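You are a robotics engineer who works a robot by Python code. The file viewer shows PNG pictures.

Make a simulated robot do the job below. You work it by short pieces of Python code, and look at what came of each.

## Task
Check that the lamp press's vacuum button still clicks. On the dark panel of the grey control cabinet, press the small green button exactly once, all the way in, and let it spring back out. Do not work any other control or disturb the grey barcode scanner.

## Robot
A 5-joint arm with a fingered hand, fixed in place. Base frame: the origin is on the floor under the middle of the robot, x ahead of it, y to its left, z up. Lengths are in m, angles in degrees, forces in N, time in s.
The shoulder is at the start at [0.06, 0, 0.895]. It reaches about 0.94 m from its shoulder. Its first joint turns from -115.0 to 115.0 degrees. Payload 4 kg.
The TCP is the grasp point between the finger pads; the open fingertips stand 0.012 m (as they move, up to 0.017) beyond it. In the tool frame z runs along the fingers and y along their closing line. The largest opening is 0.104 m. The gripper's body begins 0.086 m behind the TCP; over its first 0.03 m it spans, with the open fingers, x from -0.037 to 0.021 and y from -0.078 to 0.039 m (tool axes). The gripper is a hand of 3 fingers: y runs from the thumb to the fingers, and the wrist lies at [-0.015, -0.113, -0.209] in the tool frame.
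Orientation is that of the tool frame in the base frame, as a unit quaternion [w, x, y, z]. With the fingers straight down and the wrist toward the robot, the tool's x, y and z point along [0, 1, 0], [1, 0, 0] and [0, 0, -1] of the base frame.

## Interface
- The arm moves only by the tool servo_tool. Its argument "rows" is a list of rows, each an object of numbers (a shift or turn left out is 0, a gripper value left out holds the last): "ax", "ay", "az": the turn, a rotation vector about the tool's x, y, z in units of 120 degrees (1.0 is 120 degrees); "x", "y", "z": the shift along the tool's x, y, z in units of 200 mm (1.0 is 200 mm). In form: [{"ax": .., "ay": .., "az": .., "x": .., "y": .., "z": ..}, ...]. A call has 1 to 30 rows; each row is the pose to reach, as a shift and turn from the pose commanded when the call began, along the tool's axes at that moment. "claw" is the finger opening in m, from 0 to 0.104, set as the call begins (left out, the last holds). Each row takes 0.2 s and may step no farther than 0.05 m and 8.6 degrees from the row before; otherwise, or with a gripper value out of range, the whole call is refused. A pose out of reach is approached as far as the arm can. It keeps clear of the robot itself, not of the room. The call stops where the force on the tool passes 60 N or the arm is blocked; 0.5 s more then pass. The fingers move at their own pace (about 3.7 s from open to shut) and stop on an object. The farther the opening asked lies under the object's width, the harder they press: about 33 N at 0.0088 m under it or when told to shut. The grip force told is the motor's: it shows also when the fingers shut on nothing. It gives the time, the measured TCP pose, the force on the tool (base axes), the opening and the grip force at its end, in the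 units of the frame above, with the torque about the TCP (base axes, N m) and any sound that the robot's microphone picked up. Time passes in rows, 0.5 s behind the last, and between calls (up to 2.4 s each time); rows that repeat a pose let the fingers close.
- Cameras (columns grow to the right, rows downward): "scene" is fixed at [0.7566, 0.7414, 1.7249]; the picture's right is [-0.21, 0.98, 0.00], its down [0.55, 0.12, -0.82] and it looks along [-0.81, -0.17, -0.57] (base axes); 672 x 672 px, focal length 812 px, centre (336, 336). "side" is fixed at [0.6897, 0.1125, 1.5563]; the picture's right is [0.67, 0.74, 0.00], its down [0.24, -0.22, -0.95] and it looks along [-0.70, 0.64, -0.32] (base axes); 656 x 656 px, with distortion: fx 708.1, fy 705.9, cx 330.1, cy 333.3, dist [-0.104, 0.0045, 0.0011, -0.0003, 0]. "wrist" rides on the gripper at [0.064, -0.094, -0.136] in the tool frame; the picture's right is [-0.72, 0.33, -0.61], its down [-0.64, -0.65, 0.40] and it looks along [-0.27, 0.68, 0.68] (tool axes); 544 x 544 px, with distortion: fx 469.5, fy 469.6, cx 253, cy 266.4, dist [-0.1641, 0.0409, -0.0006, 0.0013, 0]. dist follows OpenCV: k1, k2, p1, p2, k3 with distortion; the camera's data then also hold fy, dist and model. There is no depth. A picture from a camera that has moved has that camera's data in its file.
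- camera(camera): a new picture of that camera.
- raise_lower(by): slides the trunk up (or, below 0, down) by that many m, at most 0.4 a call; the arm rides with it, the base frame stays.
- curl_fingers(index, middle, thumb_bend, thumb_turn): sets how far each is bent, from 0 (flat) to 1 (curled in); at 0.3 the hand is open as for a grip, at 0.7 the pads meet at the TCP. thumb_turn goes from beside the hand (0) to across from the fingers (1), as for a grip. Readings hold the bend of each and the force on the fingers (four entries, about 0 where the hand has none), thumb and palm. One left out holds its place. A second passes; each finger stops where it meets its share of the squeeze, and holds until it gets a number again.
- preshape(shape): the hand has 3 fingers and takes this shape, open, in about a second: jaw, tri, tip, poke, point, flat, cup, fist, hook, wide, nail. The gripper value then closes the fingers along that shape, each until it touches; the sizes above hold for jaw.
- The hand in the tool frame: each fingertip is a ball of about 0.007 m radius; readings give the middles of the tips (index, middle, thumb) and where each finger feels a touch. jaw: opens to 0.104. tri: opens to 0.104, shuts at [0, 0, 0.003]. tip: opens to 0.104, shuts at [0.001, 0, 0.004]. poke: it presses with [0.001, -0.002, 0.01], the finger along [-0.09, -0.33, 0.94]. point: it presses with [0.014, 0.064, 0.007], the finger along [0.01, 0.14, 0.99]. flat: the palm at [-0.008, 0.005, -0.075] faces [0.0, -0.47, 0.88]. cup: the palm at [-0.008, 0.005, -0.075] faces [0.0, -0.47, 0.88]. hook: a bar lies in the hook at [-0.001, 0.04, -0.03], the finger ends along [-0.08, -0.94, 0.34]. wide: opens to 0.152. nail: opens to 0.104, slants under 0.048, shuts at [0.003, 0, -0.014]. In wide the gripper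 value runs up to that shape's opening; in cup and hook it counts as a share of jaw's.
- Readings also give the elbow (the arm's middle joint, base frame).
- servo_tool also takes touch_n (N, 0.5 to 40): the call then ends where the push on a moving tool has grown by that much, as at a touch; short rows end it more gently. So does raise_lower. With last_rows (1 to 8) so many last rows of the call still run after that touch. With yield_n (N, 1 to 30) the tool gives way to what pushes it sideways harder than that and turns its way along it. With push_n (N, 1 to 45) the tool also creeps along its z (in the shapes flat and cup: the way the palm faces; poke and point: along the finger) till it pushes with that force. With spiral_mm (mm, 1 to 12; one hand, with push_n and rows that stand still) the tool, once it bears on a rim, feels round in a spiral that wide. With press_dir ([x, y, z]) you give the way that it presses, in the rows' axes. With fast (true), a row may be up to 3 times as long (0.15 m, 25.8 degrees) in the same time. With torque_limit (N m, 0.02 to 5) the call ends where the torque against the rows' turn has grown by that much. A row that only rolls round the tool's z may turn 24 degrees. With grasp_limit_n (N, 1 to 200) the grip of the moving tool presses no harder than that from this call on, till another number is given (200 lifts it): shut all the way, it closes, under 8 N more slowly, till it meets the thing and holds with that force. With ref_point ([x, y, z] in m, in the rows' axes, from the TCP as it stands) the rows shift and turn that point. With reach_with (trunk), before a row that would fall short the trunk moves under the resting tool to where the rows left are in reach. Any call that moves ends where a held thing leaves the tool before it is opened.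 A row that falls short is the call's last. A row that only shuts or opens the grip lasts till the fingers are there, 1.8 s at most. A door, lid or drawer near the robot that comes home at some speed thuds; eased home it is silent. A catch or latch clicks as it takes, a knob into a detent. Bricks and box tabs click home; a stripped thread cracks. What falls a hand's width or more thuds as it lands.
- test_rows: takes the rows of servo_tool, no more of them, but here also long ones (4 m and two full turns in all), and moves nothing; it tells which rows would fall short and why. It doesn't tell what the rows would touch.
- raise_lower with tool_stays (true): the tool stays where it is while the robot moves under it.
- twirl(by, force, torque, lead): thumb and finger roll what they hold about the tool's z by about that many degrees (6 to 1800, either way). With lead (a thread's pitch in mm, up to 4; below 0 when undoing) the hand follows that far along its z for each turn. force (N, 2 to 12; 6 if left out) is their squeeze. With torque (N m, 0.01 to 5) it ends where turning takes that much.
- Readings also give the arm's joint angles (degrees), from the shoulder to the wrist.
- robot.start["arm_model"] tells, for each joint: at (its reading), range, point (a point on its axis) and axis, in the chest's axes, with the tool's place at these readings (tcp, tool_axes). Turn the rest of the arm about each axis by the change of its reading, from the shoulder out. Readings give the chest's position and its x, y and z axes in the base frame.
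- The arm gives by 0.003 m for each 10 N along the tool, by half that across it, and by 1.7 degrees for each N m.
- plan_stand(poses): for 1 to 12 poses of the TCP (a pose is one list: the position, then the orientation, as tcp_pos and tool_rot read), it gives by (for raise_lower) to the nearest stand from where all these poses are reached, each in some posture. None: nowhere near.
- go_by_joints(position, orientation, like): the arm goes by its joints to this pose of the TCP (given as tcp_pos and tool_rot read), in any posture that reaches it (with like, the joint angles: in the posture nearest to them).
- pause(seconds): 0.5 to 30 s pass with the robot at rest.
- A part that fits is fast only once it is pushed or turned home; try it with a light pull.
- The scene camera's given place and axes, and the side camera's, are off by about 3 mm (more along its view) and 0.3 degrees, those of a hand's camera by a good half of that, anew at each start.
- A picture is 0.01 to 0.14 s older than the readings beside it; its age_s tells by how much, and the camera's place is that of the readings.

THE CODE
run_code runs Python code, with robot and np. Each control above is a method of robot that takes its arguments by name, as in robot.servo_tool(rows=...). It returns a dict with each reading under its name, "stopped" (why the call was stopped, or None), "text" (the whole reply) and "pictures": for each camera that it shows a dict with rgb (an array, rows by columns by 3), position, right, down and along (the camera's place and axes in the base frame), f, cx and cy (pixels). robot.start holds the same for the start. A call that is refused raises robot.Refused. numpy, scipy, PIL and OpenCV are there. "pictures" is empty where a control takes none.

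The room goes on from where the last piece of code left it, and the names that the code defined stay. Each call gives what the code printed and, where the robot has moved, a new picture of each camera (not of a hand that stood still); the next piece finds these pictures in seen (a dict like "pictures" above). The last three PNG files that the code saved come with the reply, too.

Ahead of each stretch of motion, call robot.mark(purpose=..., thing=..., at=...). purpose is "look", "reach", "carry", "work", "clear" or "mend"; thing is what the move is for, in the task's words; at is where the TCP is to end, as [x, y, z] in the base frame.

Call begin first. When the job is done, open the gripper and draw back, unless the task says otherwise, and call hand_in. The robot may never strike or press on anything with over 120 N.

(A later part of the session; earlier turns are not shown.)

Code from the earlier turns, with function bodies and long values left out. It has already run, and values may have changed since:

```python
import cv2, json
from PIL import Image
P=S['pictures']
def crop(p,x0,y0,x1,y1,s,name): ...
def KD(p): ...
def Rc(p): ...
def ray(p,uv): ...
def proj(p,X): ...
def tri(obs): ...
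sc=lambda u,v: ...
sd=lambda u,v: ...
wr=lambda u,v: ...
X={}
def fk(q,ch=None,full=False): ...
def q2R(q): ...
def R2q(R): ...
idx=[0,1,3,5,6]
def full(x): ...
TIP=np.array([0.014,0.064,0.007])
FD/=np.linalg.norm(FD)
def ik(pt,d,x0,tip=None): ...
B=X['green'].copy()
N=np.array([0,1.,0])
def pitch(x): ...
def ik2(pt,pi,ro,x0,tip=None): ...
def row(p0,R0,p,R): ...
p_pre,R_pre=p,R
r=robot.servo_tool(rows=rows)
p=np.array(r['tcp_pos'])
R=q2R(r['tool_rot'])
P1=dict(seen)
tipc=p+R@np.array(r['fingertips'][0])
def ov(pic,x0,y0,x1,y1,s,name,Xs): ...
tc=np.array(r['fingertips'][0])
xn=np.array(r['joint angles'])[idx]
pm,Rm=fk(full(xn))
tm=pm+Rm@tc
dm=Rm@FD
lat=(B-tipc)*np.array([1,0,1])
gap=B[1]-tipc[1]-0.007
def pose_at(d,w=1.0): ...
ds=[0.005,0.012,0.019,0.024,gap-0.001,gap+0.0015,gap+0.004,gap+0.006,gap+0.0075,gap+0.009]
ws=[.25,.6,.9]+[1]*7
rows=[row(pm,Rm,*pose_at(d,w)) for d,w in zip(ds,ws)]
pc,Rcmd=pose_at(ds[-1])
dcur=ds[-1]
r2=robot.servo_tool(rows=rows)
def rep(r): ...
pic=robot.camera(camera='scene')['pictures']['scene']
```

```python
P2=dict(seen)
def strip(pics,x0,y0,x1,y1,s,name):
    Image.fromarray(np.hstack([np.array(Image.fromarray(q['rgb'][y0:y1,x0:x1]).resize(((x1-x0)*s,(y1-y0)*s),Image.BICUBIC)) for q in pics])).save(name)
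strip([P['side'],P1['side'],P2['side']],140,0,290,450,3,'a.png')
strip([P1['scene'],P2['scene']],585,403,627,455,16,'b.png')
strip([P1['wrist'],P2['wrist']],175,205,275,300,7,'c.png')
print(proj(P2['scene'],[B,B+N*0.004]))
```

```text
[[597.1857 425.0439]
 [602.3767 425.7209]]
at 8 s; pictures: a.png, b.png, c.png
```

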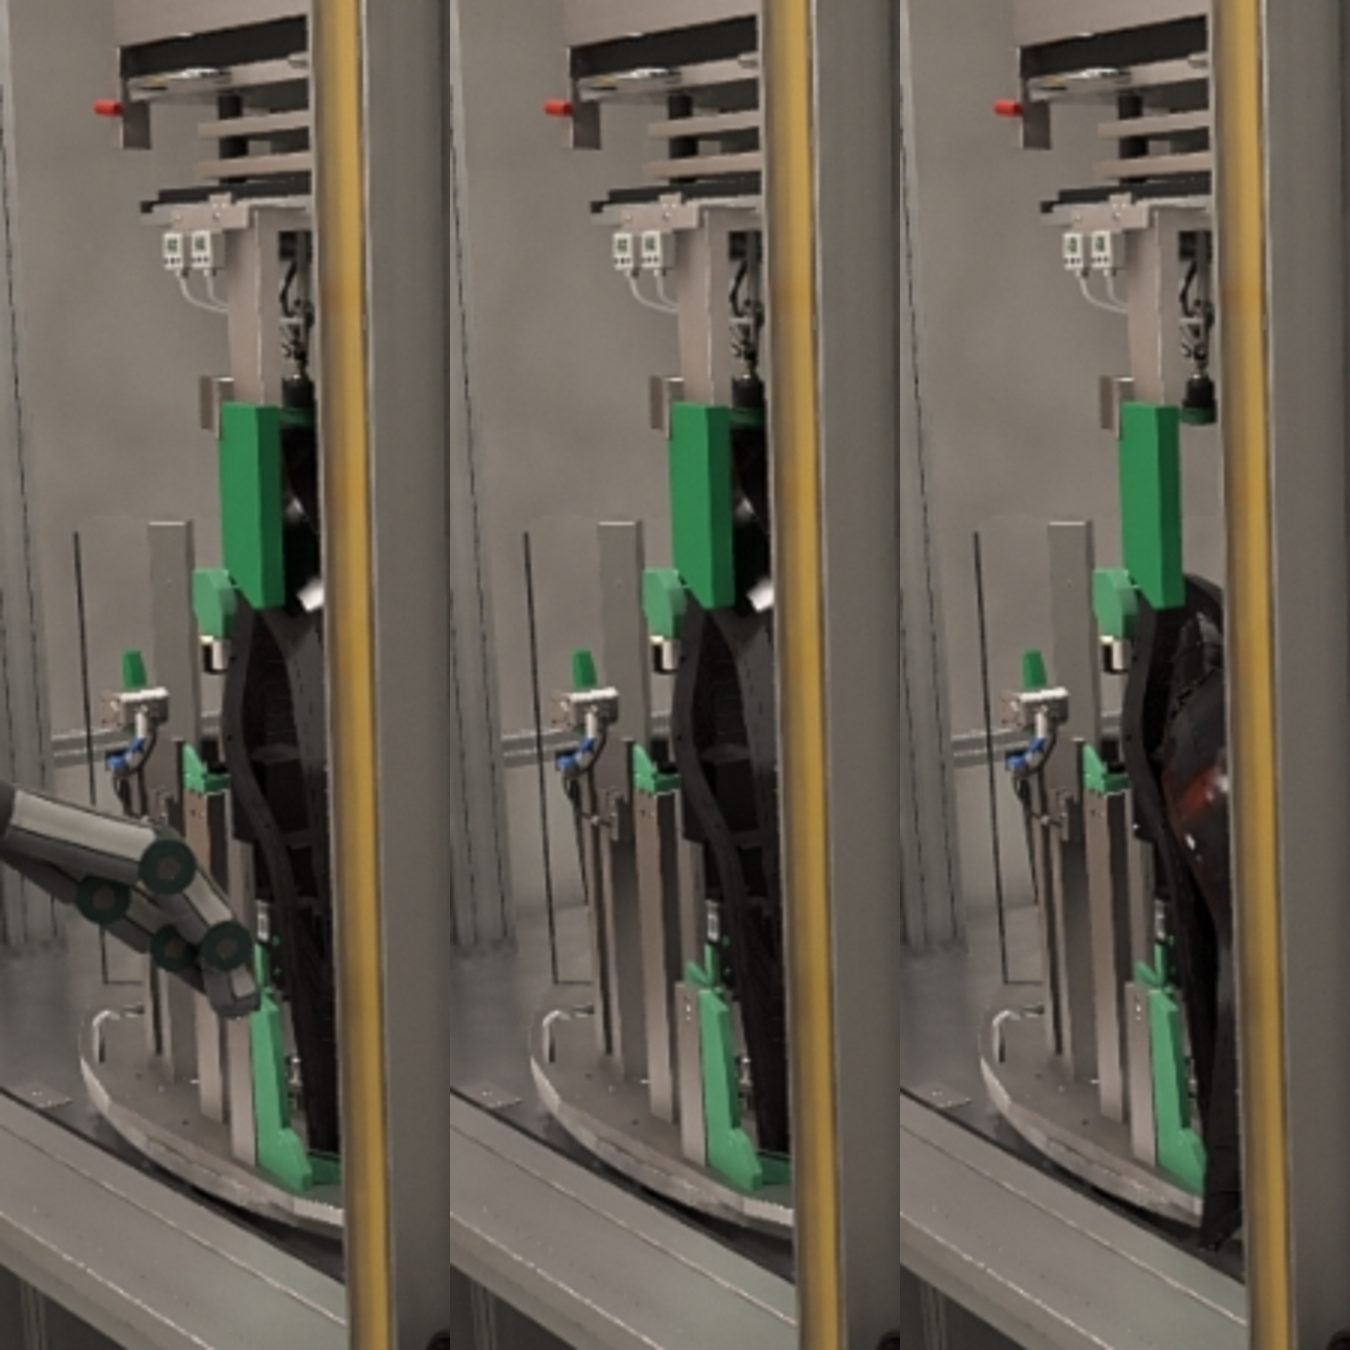

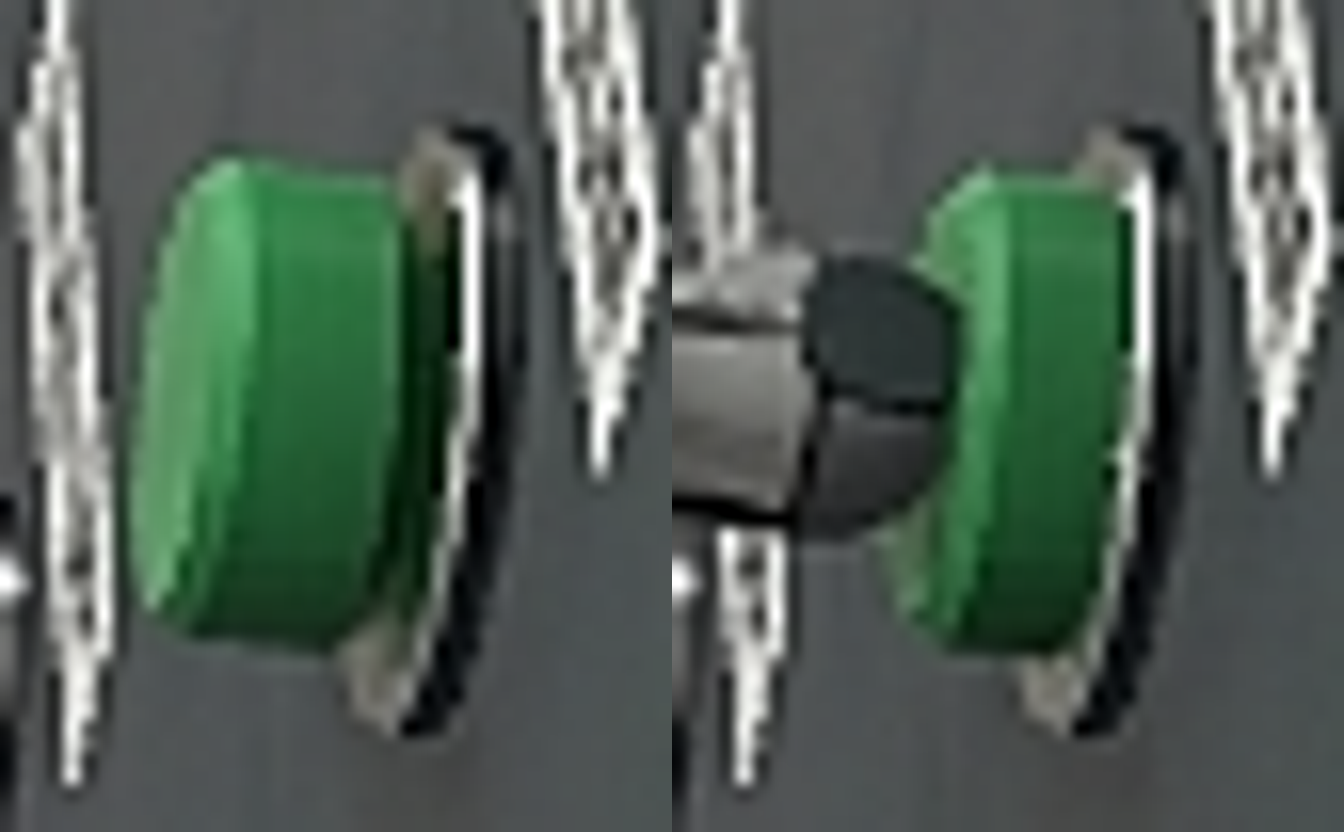

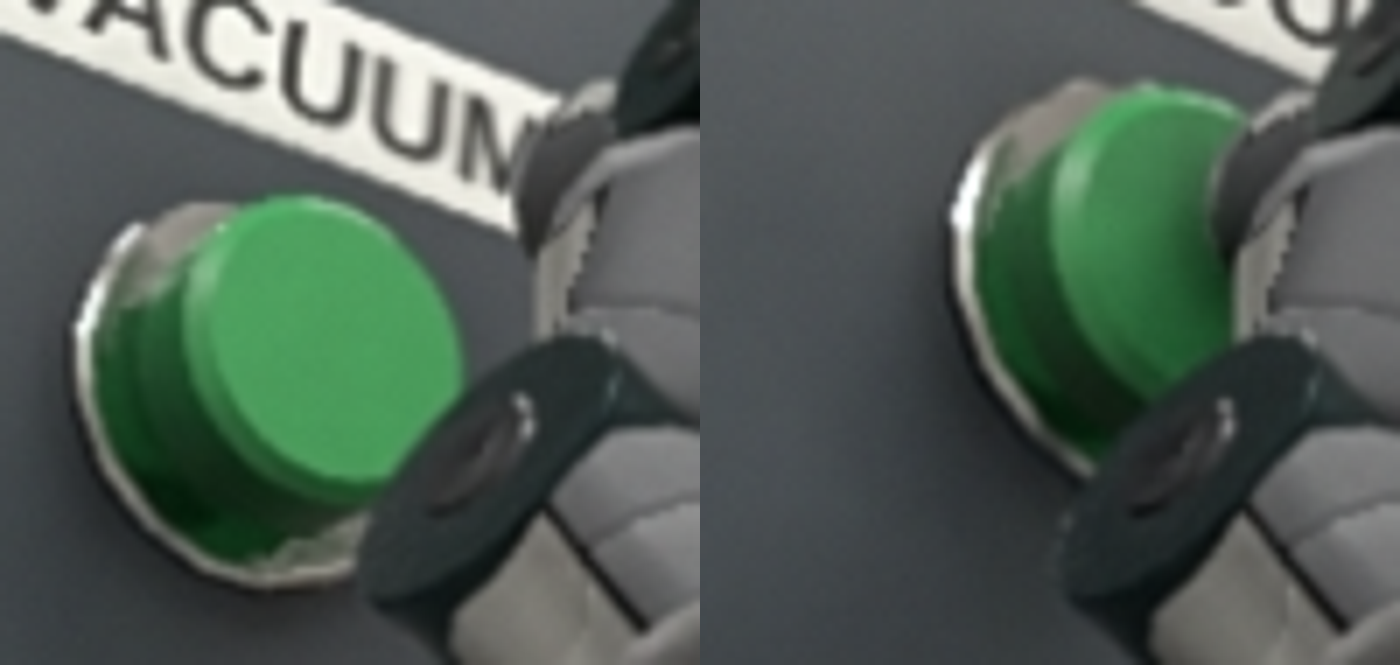

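```python
pn,Rn=pose_at(dcur+0.002)
robot.mark(purpose="work",thing="small green button",at=[float(v) for v in np.array(r2['tcp_pos'])+N*0.001])
r3=robot.servo_tool(rows=[row(pc,Rcmd,pn,Rn)]); print(r3['text']); rep(r3)
pc,Rcmd,dcur=pn,Rn,dcur+0.002
pic3=robot.camera(camera='scene')['pictures']['scene']
strip([P2['scene'],pic3],585,403,627,455,16,'b.png')
def edge(q):
    g=q['rgb'][414:419,592:614].astype(float); m=np.clip((g[...,1]-(g[...,0]+g[...,2])/2-8)/25,0,1); return m.sum(1)
print(edge(P1['scene']),edge(P2['scene']),edge(pic3))
```

```text
clock: 8.3
tcp_pos: [0.2218, 0.8351, 1.2402]
tool_rot: [-0.149, 0.135, 0.735, 0.648]
force: [-1.9, -10.1, -3.2]
torque: [0.55, -0.05, -0.11]
opening: 0.0958
gripper_force: 0.0
shape: point
bend: [0.3, 1.0, 0.99, 0.87]
finger forces: [9.4, 0.0, 0.1, 0.0, 0.1, 0.1]
fingertips: [[0.014, 0.0613, -0.0016], [-0.0085, -0.0072, -0.058], [0.0181, 0.0312, -0.0266]]
touch: [[0.0141, 0.0677, 0.0047], -, -]
joint angles: [-77.0, 48.4, 0.0, 37.4, 0.0, -22.9, 26.2]
elbow: [0.1248, 0.2692, 1.0875]
joints allow a turn about the tool's z of: [0.0, 0.0]
trunk travel left (down, up): [-0.408, 0.582]
chest position: [0.0, -0.0007, 0.8953]
chest axes: [[1.0, 0.0, 0.0002], [0.0, 1.0, 0.0009], [-0.0002, -0.0009, 1.0]]
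tip front rel. cap (mm) [1.5986 4.2192 1.7853]
[13.16 14.7  15.72 16.66 17.68] [ 9.26 11.56 12.86 13.36 13.7 ] [ 9.14 11.6  12.84 13.4  13.64]
at 8 s; pictures: scene, wrist, side, b.png
```

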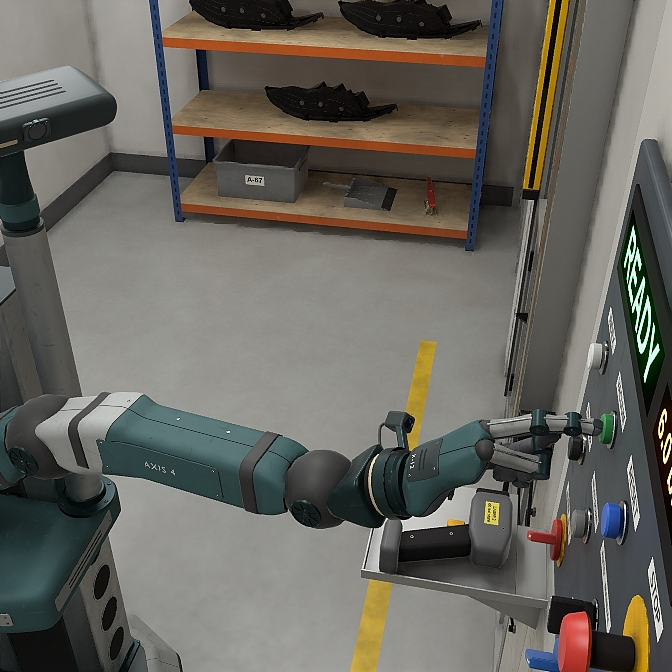

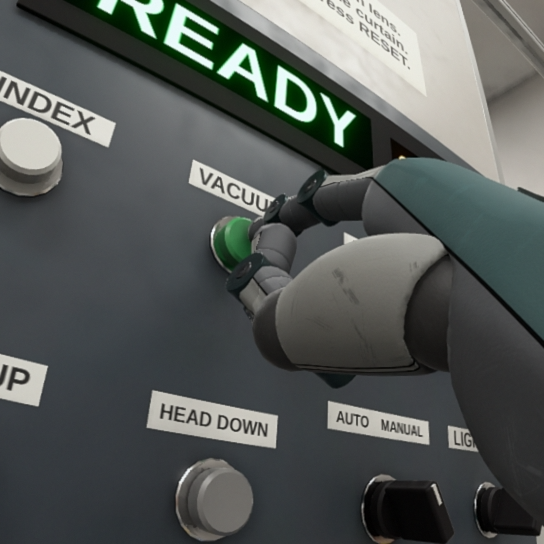

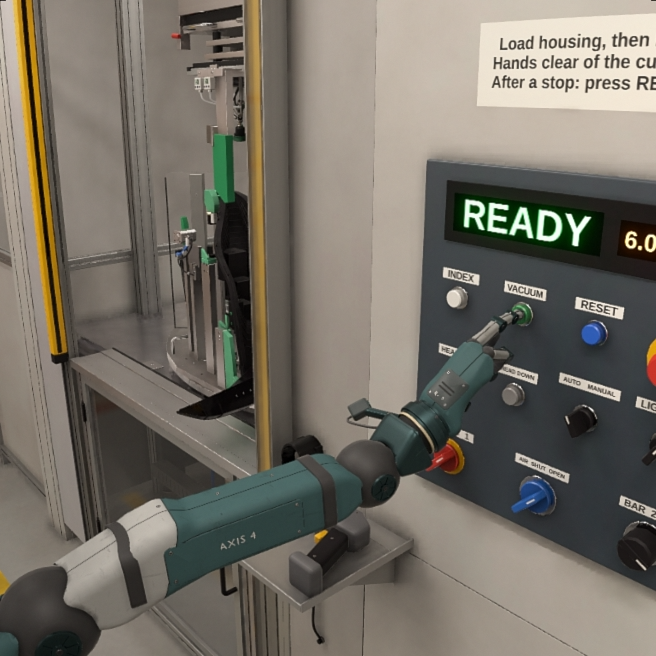

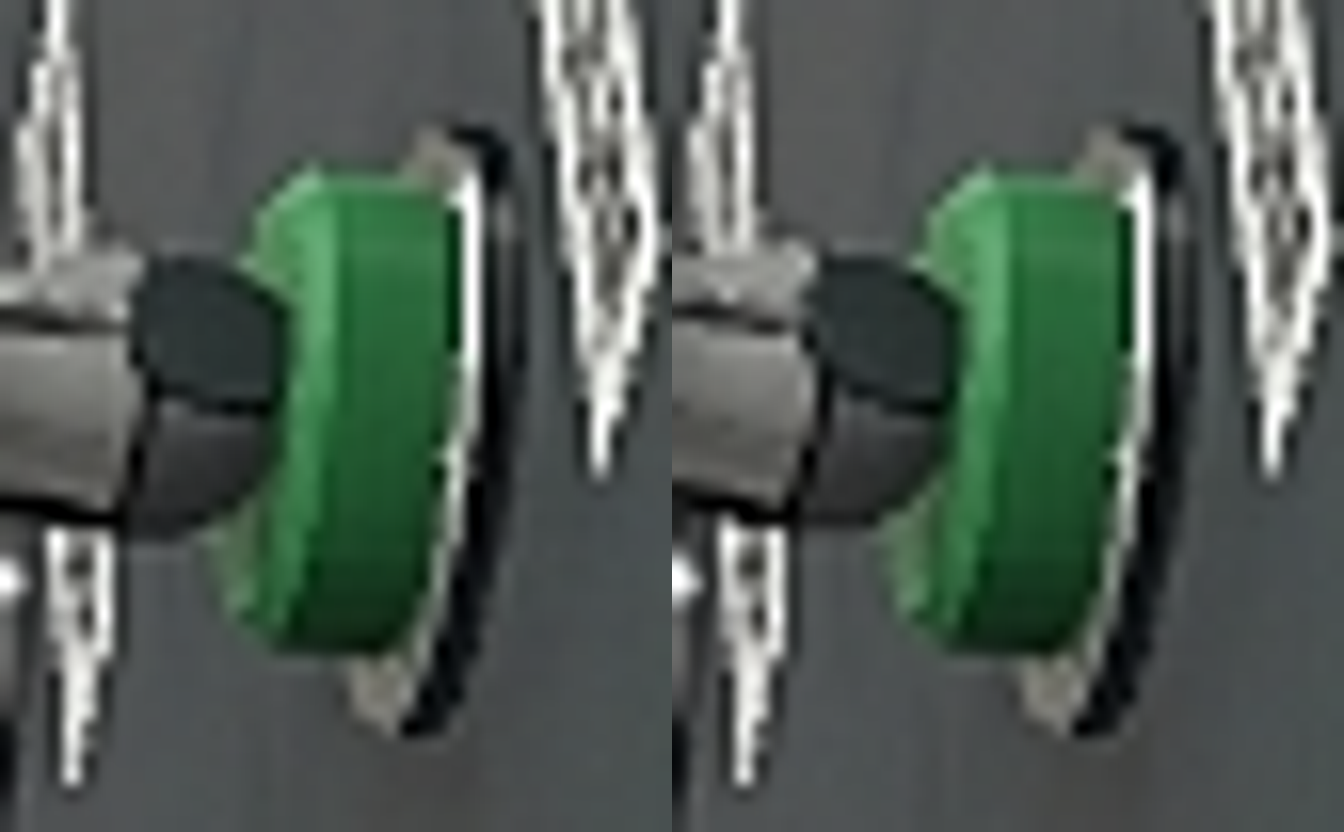

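```python
bs=[0.004,0.012,0.028,0.052,0.08,0.105,0.122,0.13]
rows=[row(pc,Rcmd,*pose_at(dcur-b)) for b in bs]
pe,_=pose_at(dcur-bs[-1])
robot.mark(purpose="clear",thing="small green button",at=[float(v) for v in p+(pe-pm)])
r4=robot.servo_tool(rows=rows); print(r4['text']); rep(r4)
if r4['stopped'] is None:
    r5=robot.preshape(shape='jaw'); print(r5['text'])
pic4=robot.camera(camera='scene')['pictures']['scene']; s4=robot.camera(camera='side')['pictures']['side']
print(edge(P['scene']),edge(pic4))
strip([P['scene'],pic4],350,300,672,672,2,'b.png')
strip([P['side'],s4],130,80,300,480,3,'a.png')
```

```text
clock: 10.3
tcp_pos: [0.2163, 0.7094, 1.2395]
tool_rot: [-0.178, 0.16, 0.733, 0.636]
force: [0.5, -0.1, 1.1]
torque: [-0.03, 0.01, 0.01]
opening: 0.0958
gripper_force: 0.0
shape: point
bend: [0.29, 1.0, 0.99, 0.87]
finger forces: [0.0, 0.0, 0.1, 0.1, 0.1, 0.0]
fingertips: [[0.0132, 0.0639, -0.0001], [-0.0085, -0.0072, -0.058], [0.0181, 0.0312, -0.0266]]
joint angles: [-75.1, 19.5, 0.0, 83.3, 0.0, -38.1, 30.9]
elbow: [0.0963, 0.1417, 1.2012]
joints allow a turn about the tool's z of: [0.0, 0.0]
trunk travel left (down, up): [-0.408, 0.582]
chest position: [0.0003, 0.0014, 0.894]
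chest axes: [[1.0, 0.0, 0.0], [0.0, 1.0, -0.0004], [0.0, 0.0004, 1.0]]
tip front rel. cap (mm) [   2.7111 -118.6921    1.6322]
clock: 11.3
tcp_pos: [0.2161, 0.7096, 1.2396]
tool_rot: [-0.178, 0.16, 0.734, 0.636]
force: [-0.1, -0.2, 0.6]
torque: [-0.02, 0.0, -0.01]
opening: 0.095
gripper_force: 0.0
shape: jaw
bend: [0.3, 0.32, 0.34, 0.97]
finger forces: [0.0, 0.0, 0.1, 0.0, 0.0, 0.0]
fingertips: [[0.0061, 0.0591, 0.003], [-0.0114, 0.0571, 0.0054], [0.0004, -0.0564, 0.0032]]
joint angles: [-75.2, 19.5, 0.0, 83.2, 0.0, -37.9, 30.9]
elbow: [0.1016, 0.1458, 1.1995]
trunk travel left (down, up): [-0.408, 0.582]
chest position: [0.0003, 0.0013, 0.894]
chest axes: [[1.0, 0.0, 0.0], [0.0, 1.0, -0.0002], [0.0, 0.0002, 1.0]]
[13.18 14.74 15.76 16.64 17.54] [13.1  14.72 15.66 16.6  17.6 ]
at 11 s; pictures: scene, wrist, side, b.png, a.png
```

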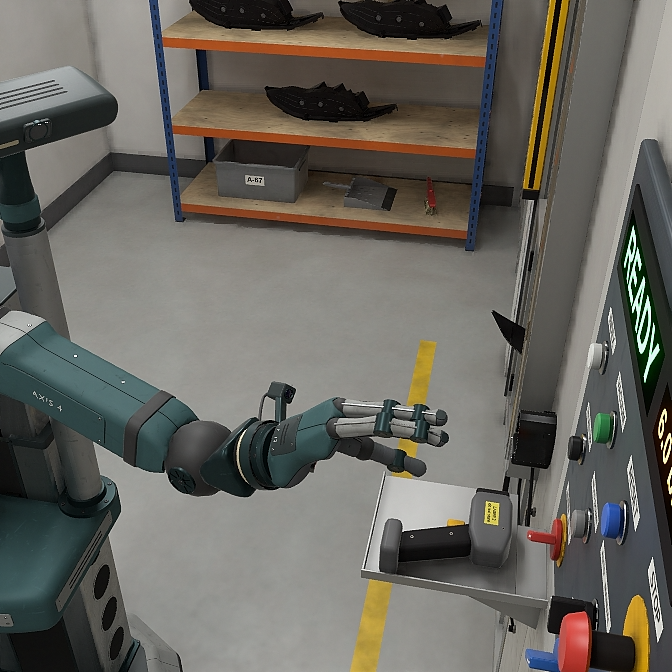

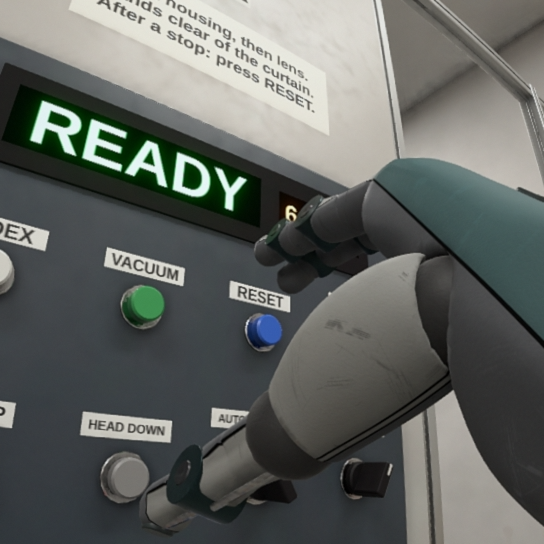

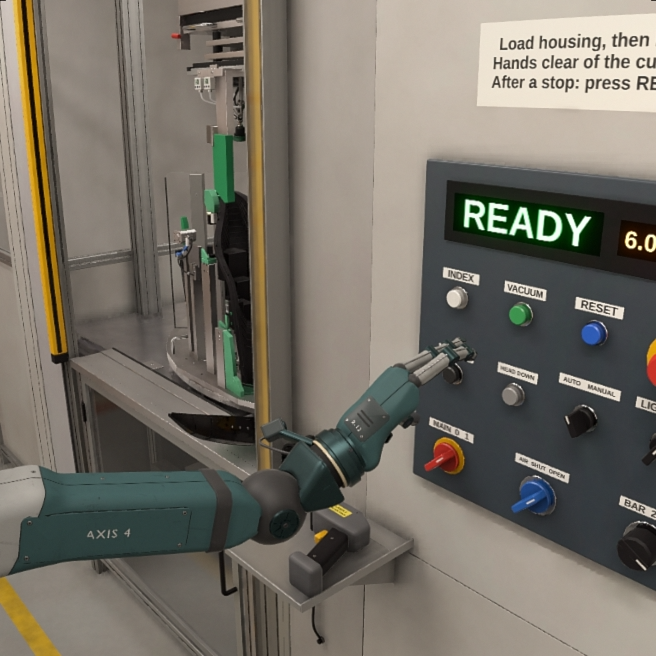

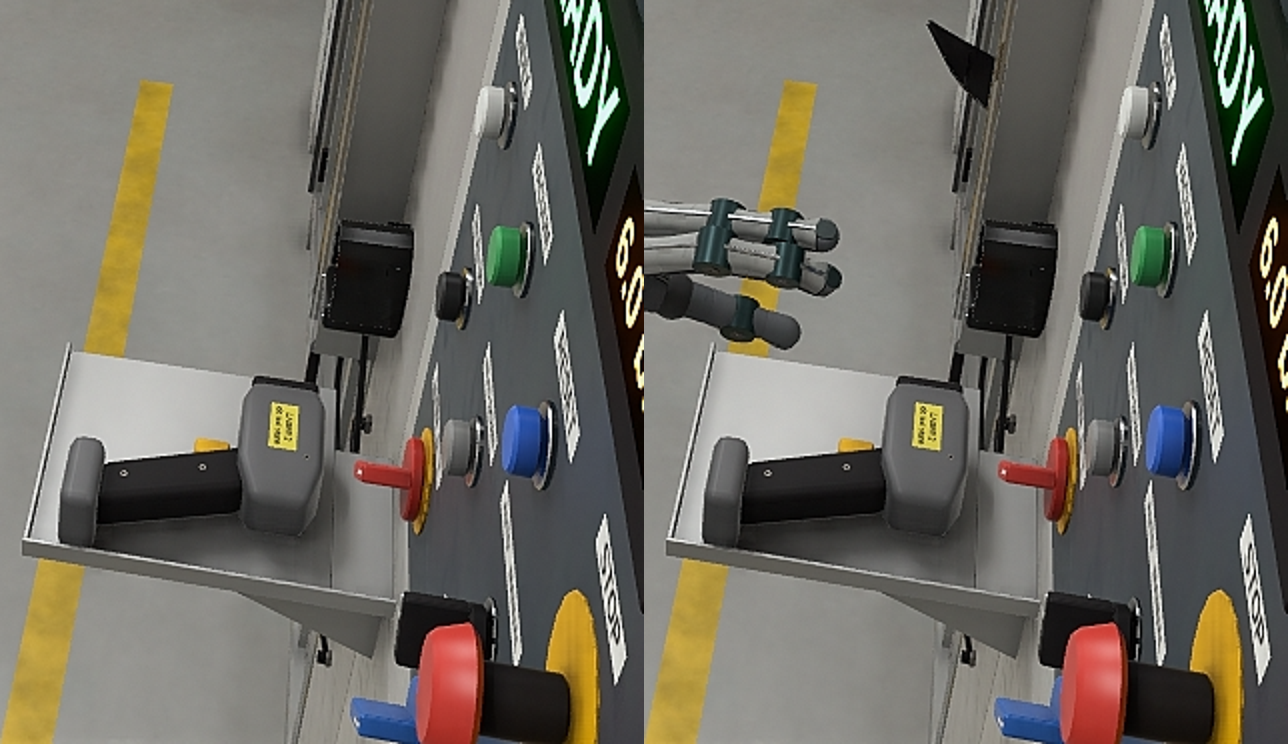

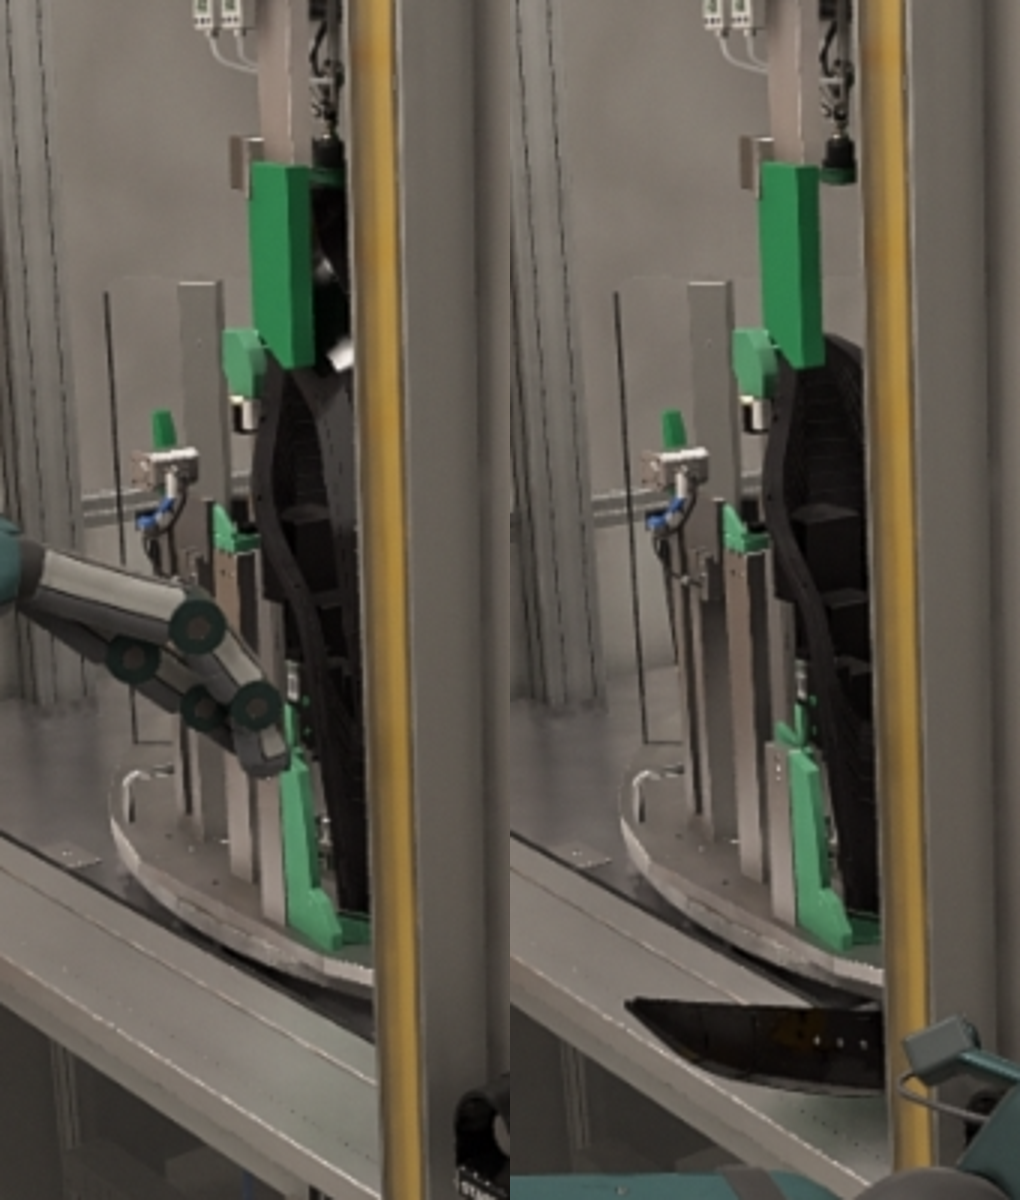

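```python
a=robot.camera(camera='scene');b=robot.camera(camera='side')
print(a['text'])
A=a['pictures']['scene'];Bs=b['pictures']['side']
Lp,e=tri([(A,(492,311)),(Bs,(168,414))]); print('lens tip',Lp,e,'azimuth',np.degrees(np.arctan2(Lp[1],Lp[0]-.06)),'dist',np.hypot(Lp[1],Lp[0]-.06))
o,d=ray(Bs,(239,137))
for y in(0.9,1.0,1.1): print('cup if y',y,o+d*(y-o[1])/d[1])
strip([s4,Bs],140,370,290,470,4,'a.png')
```

```text
taken
lens tip [-0.5268  0.7638  0.9239] [np.float64(3.0), np.float64(3.0)] azimuth 127.5357693612938 dist 0.9631983036629933
cup if y 0.9 [-0.428   0.9     1.4868]
cup if y 1.0 [-0.5699  1.      1.4779]
cup if y 1.1 [-0.7119  1.1     1.4691]
at 11 s; pictures: a.png
```

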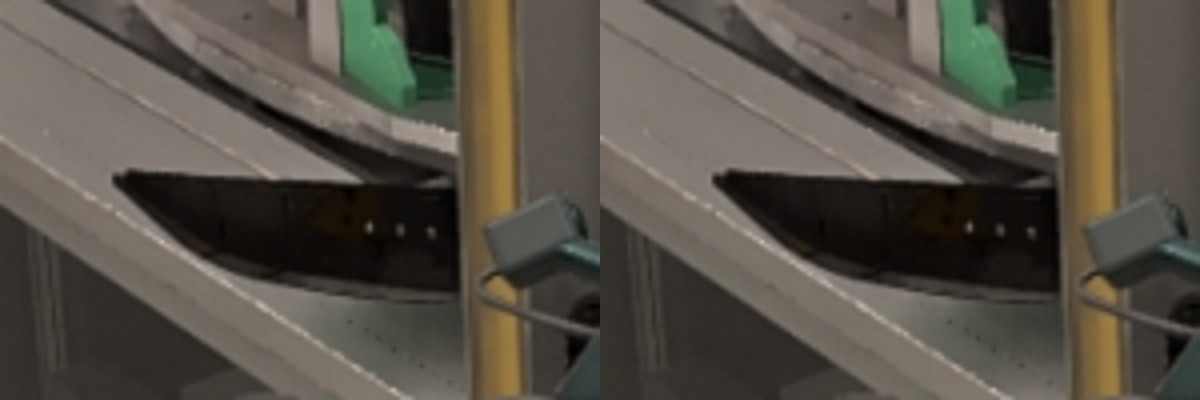

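Request:
hand_in()

```text
Handed in.
```

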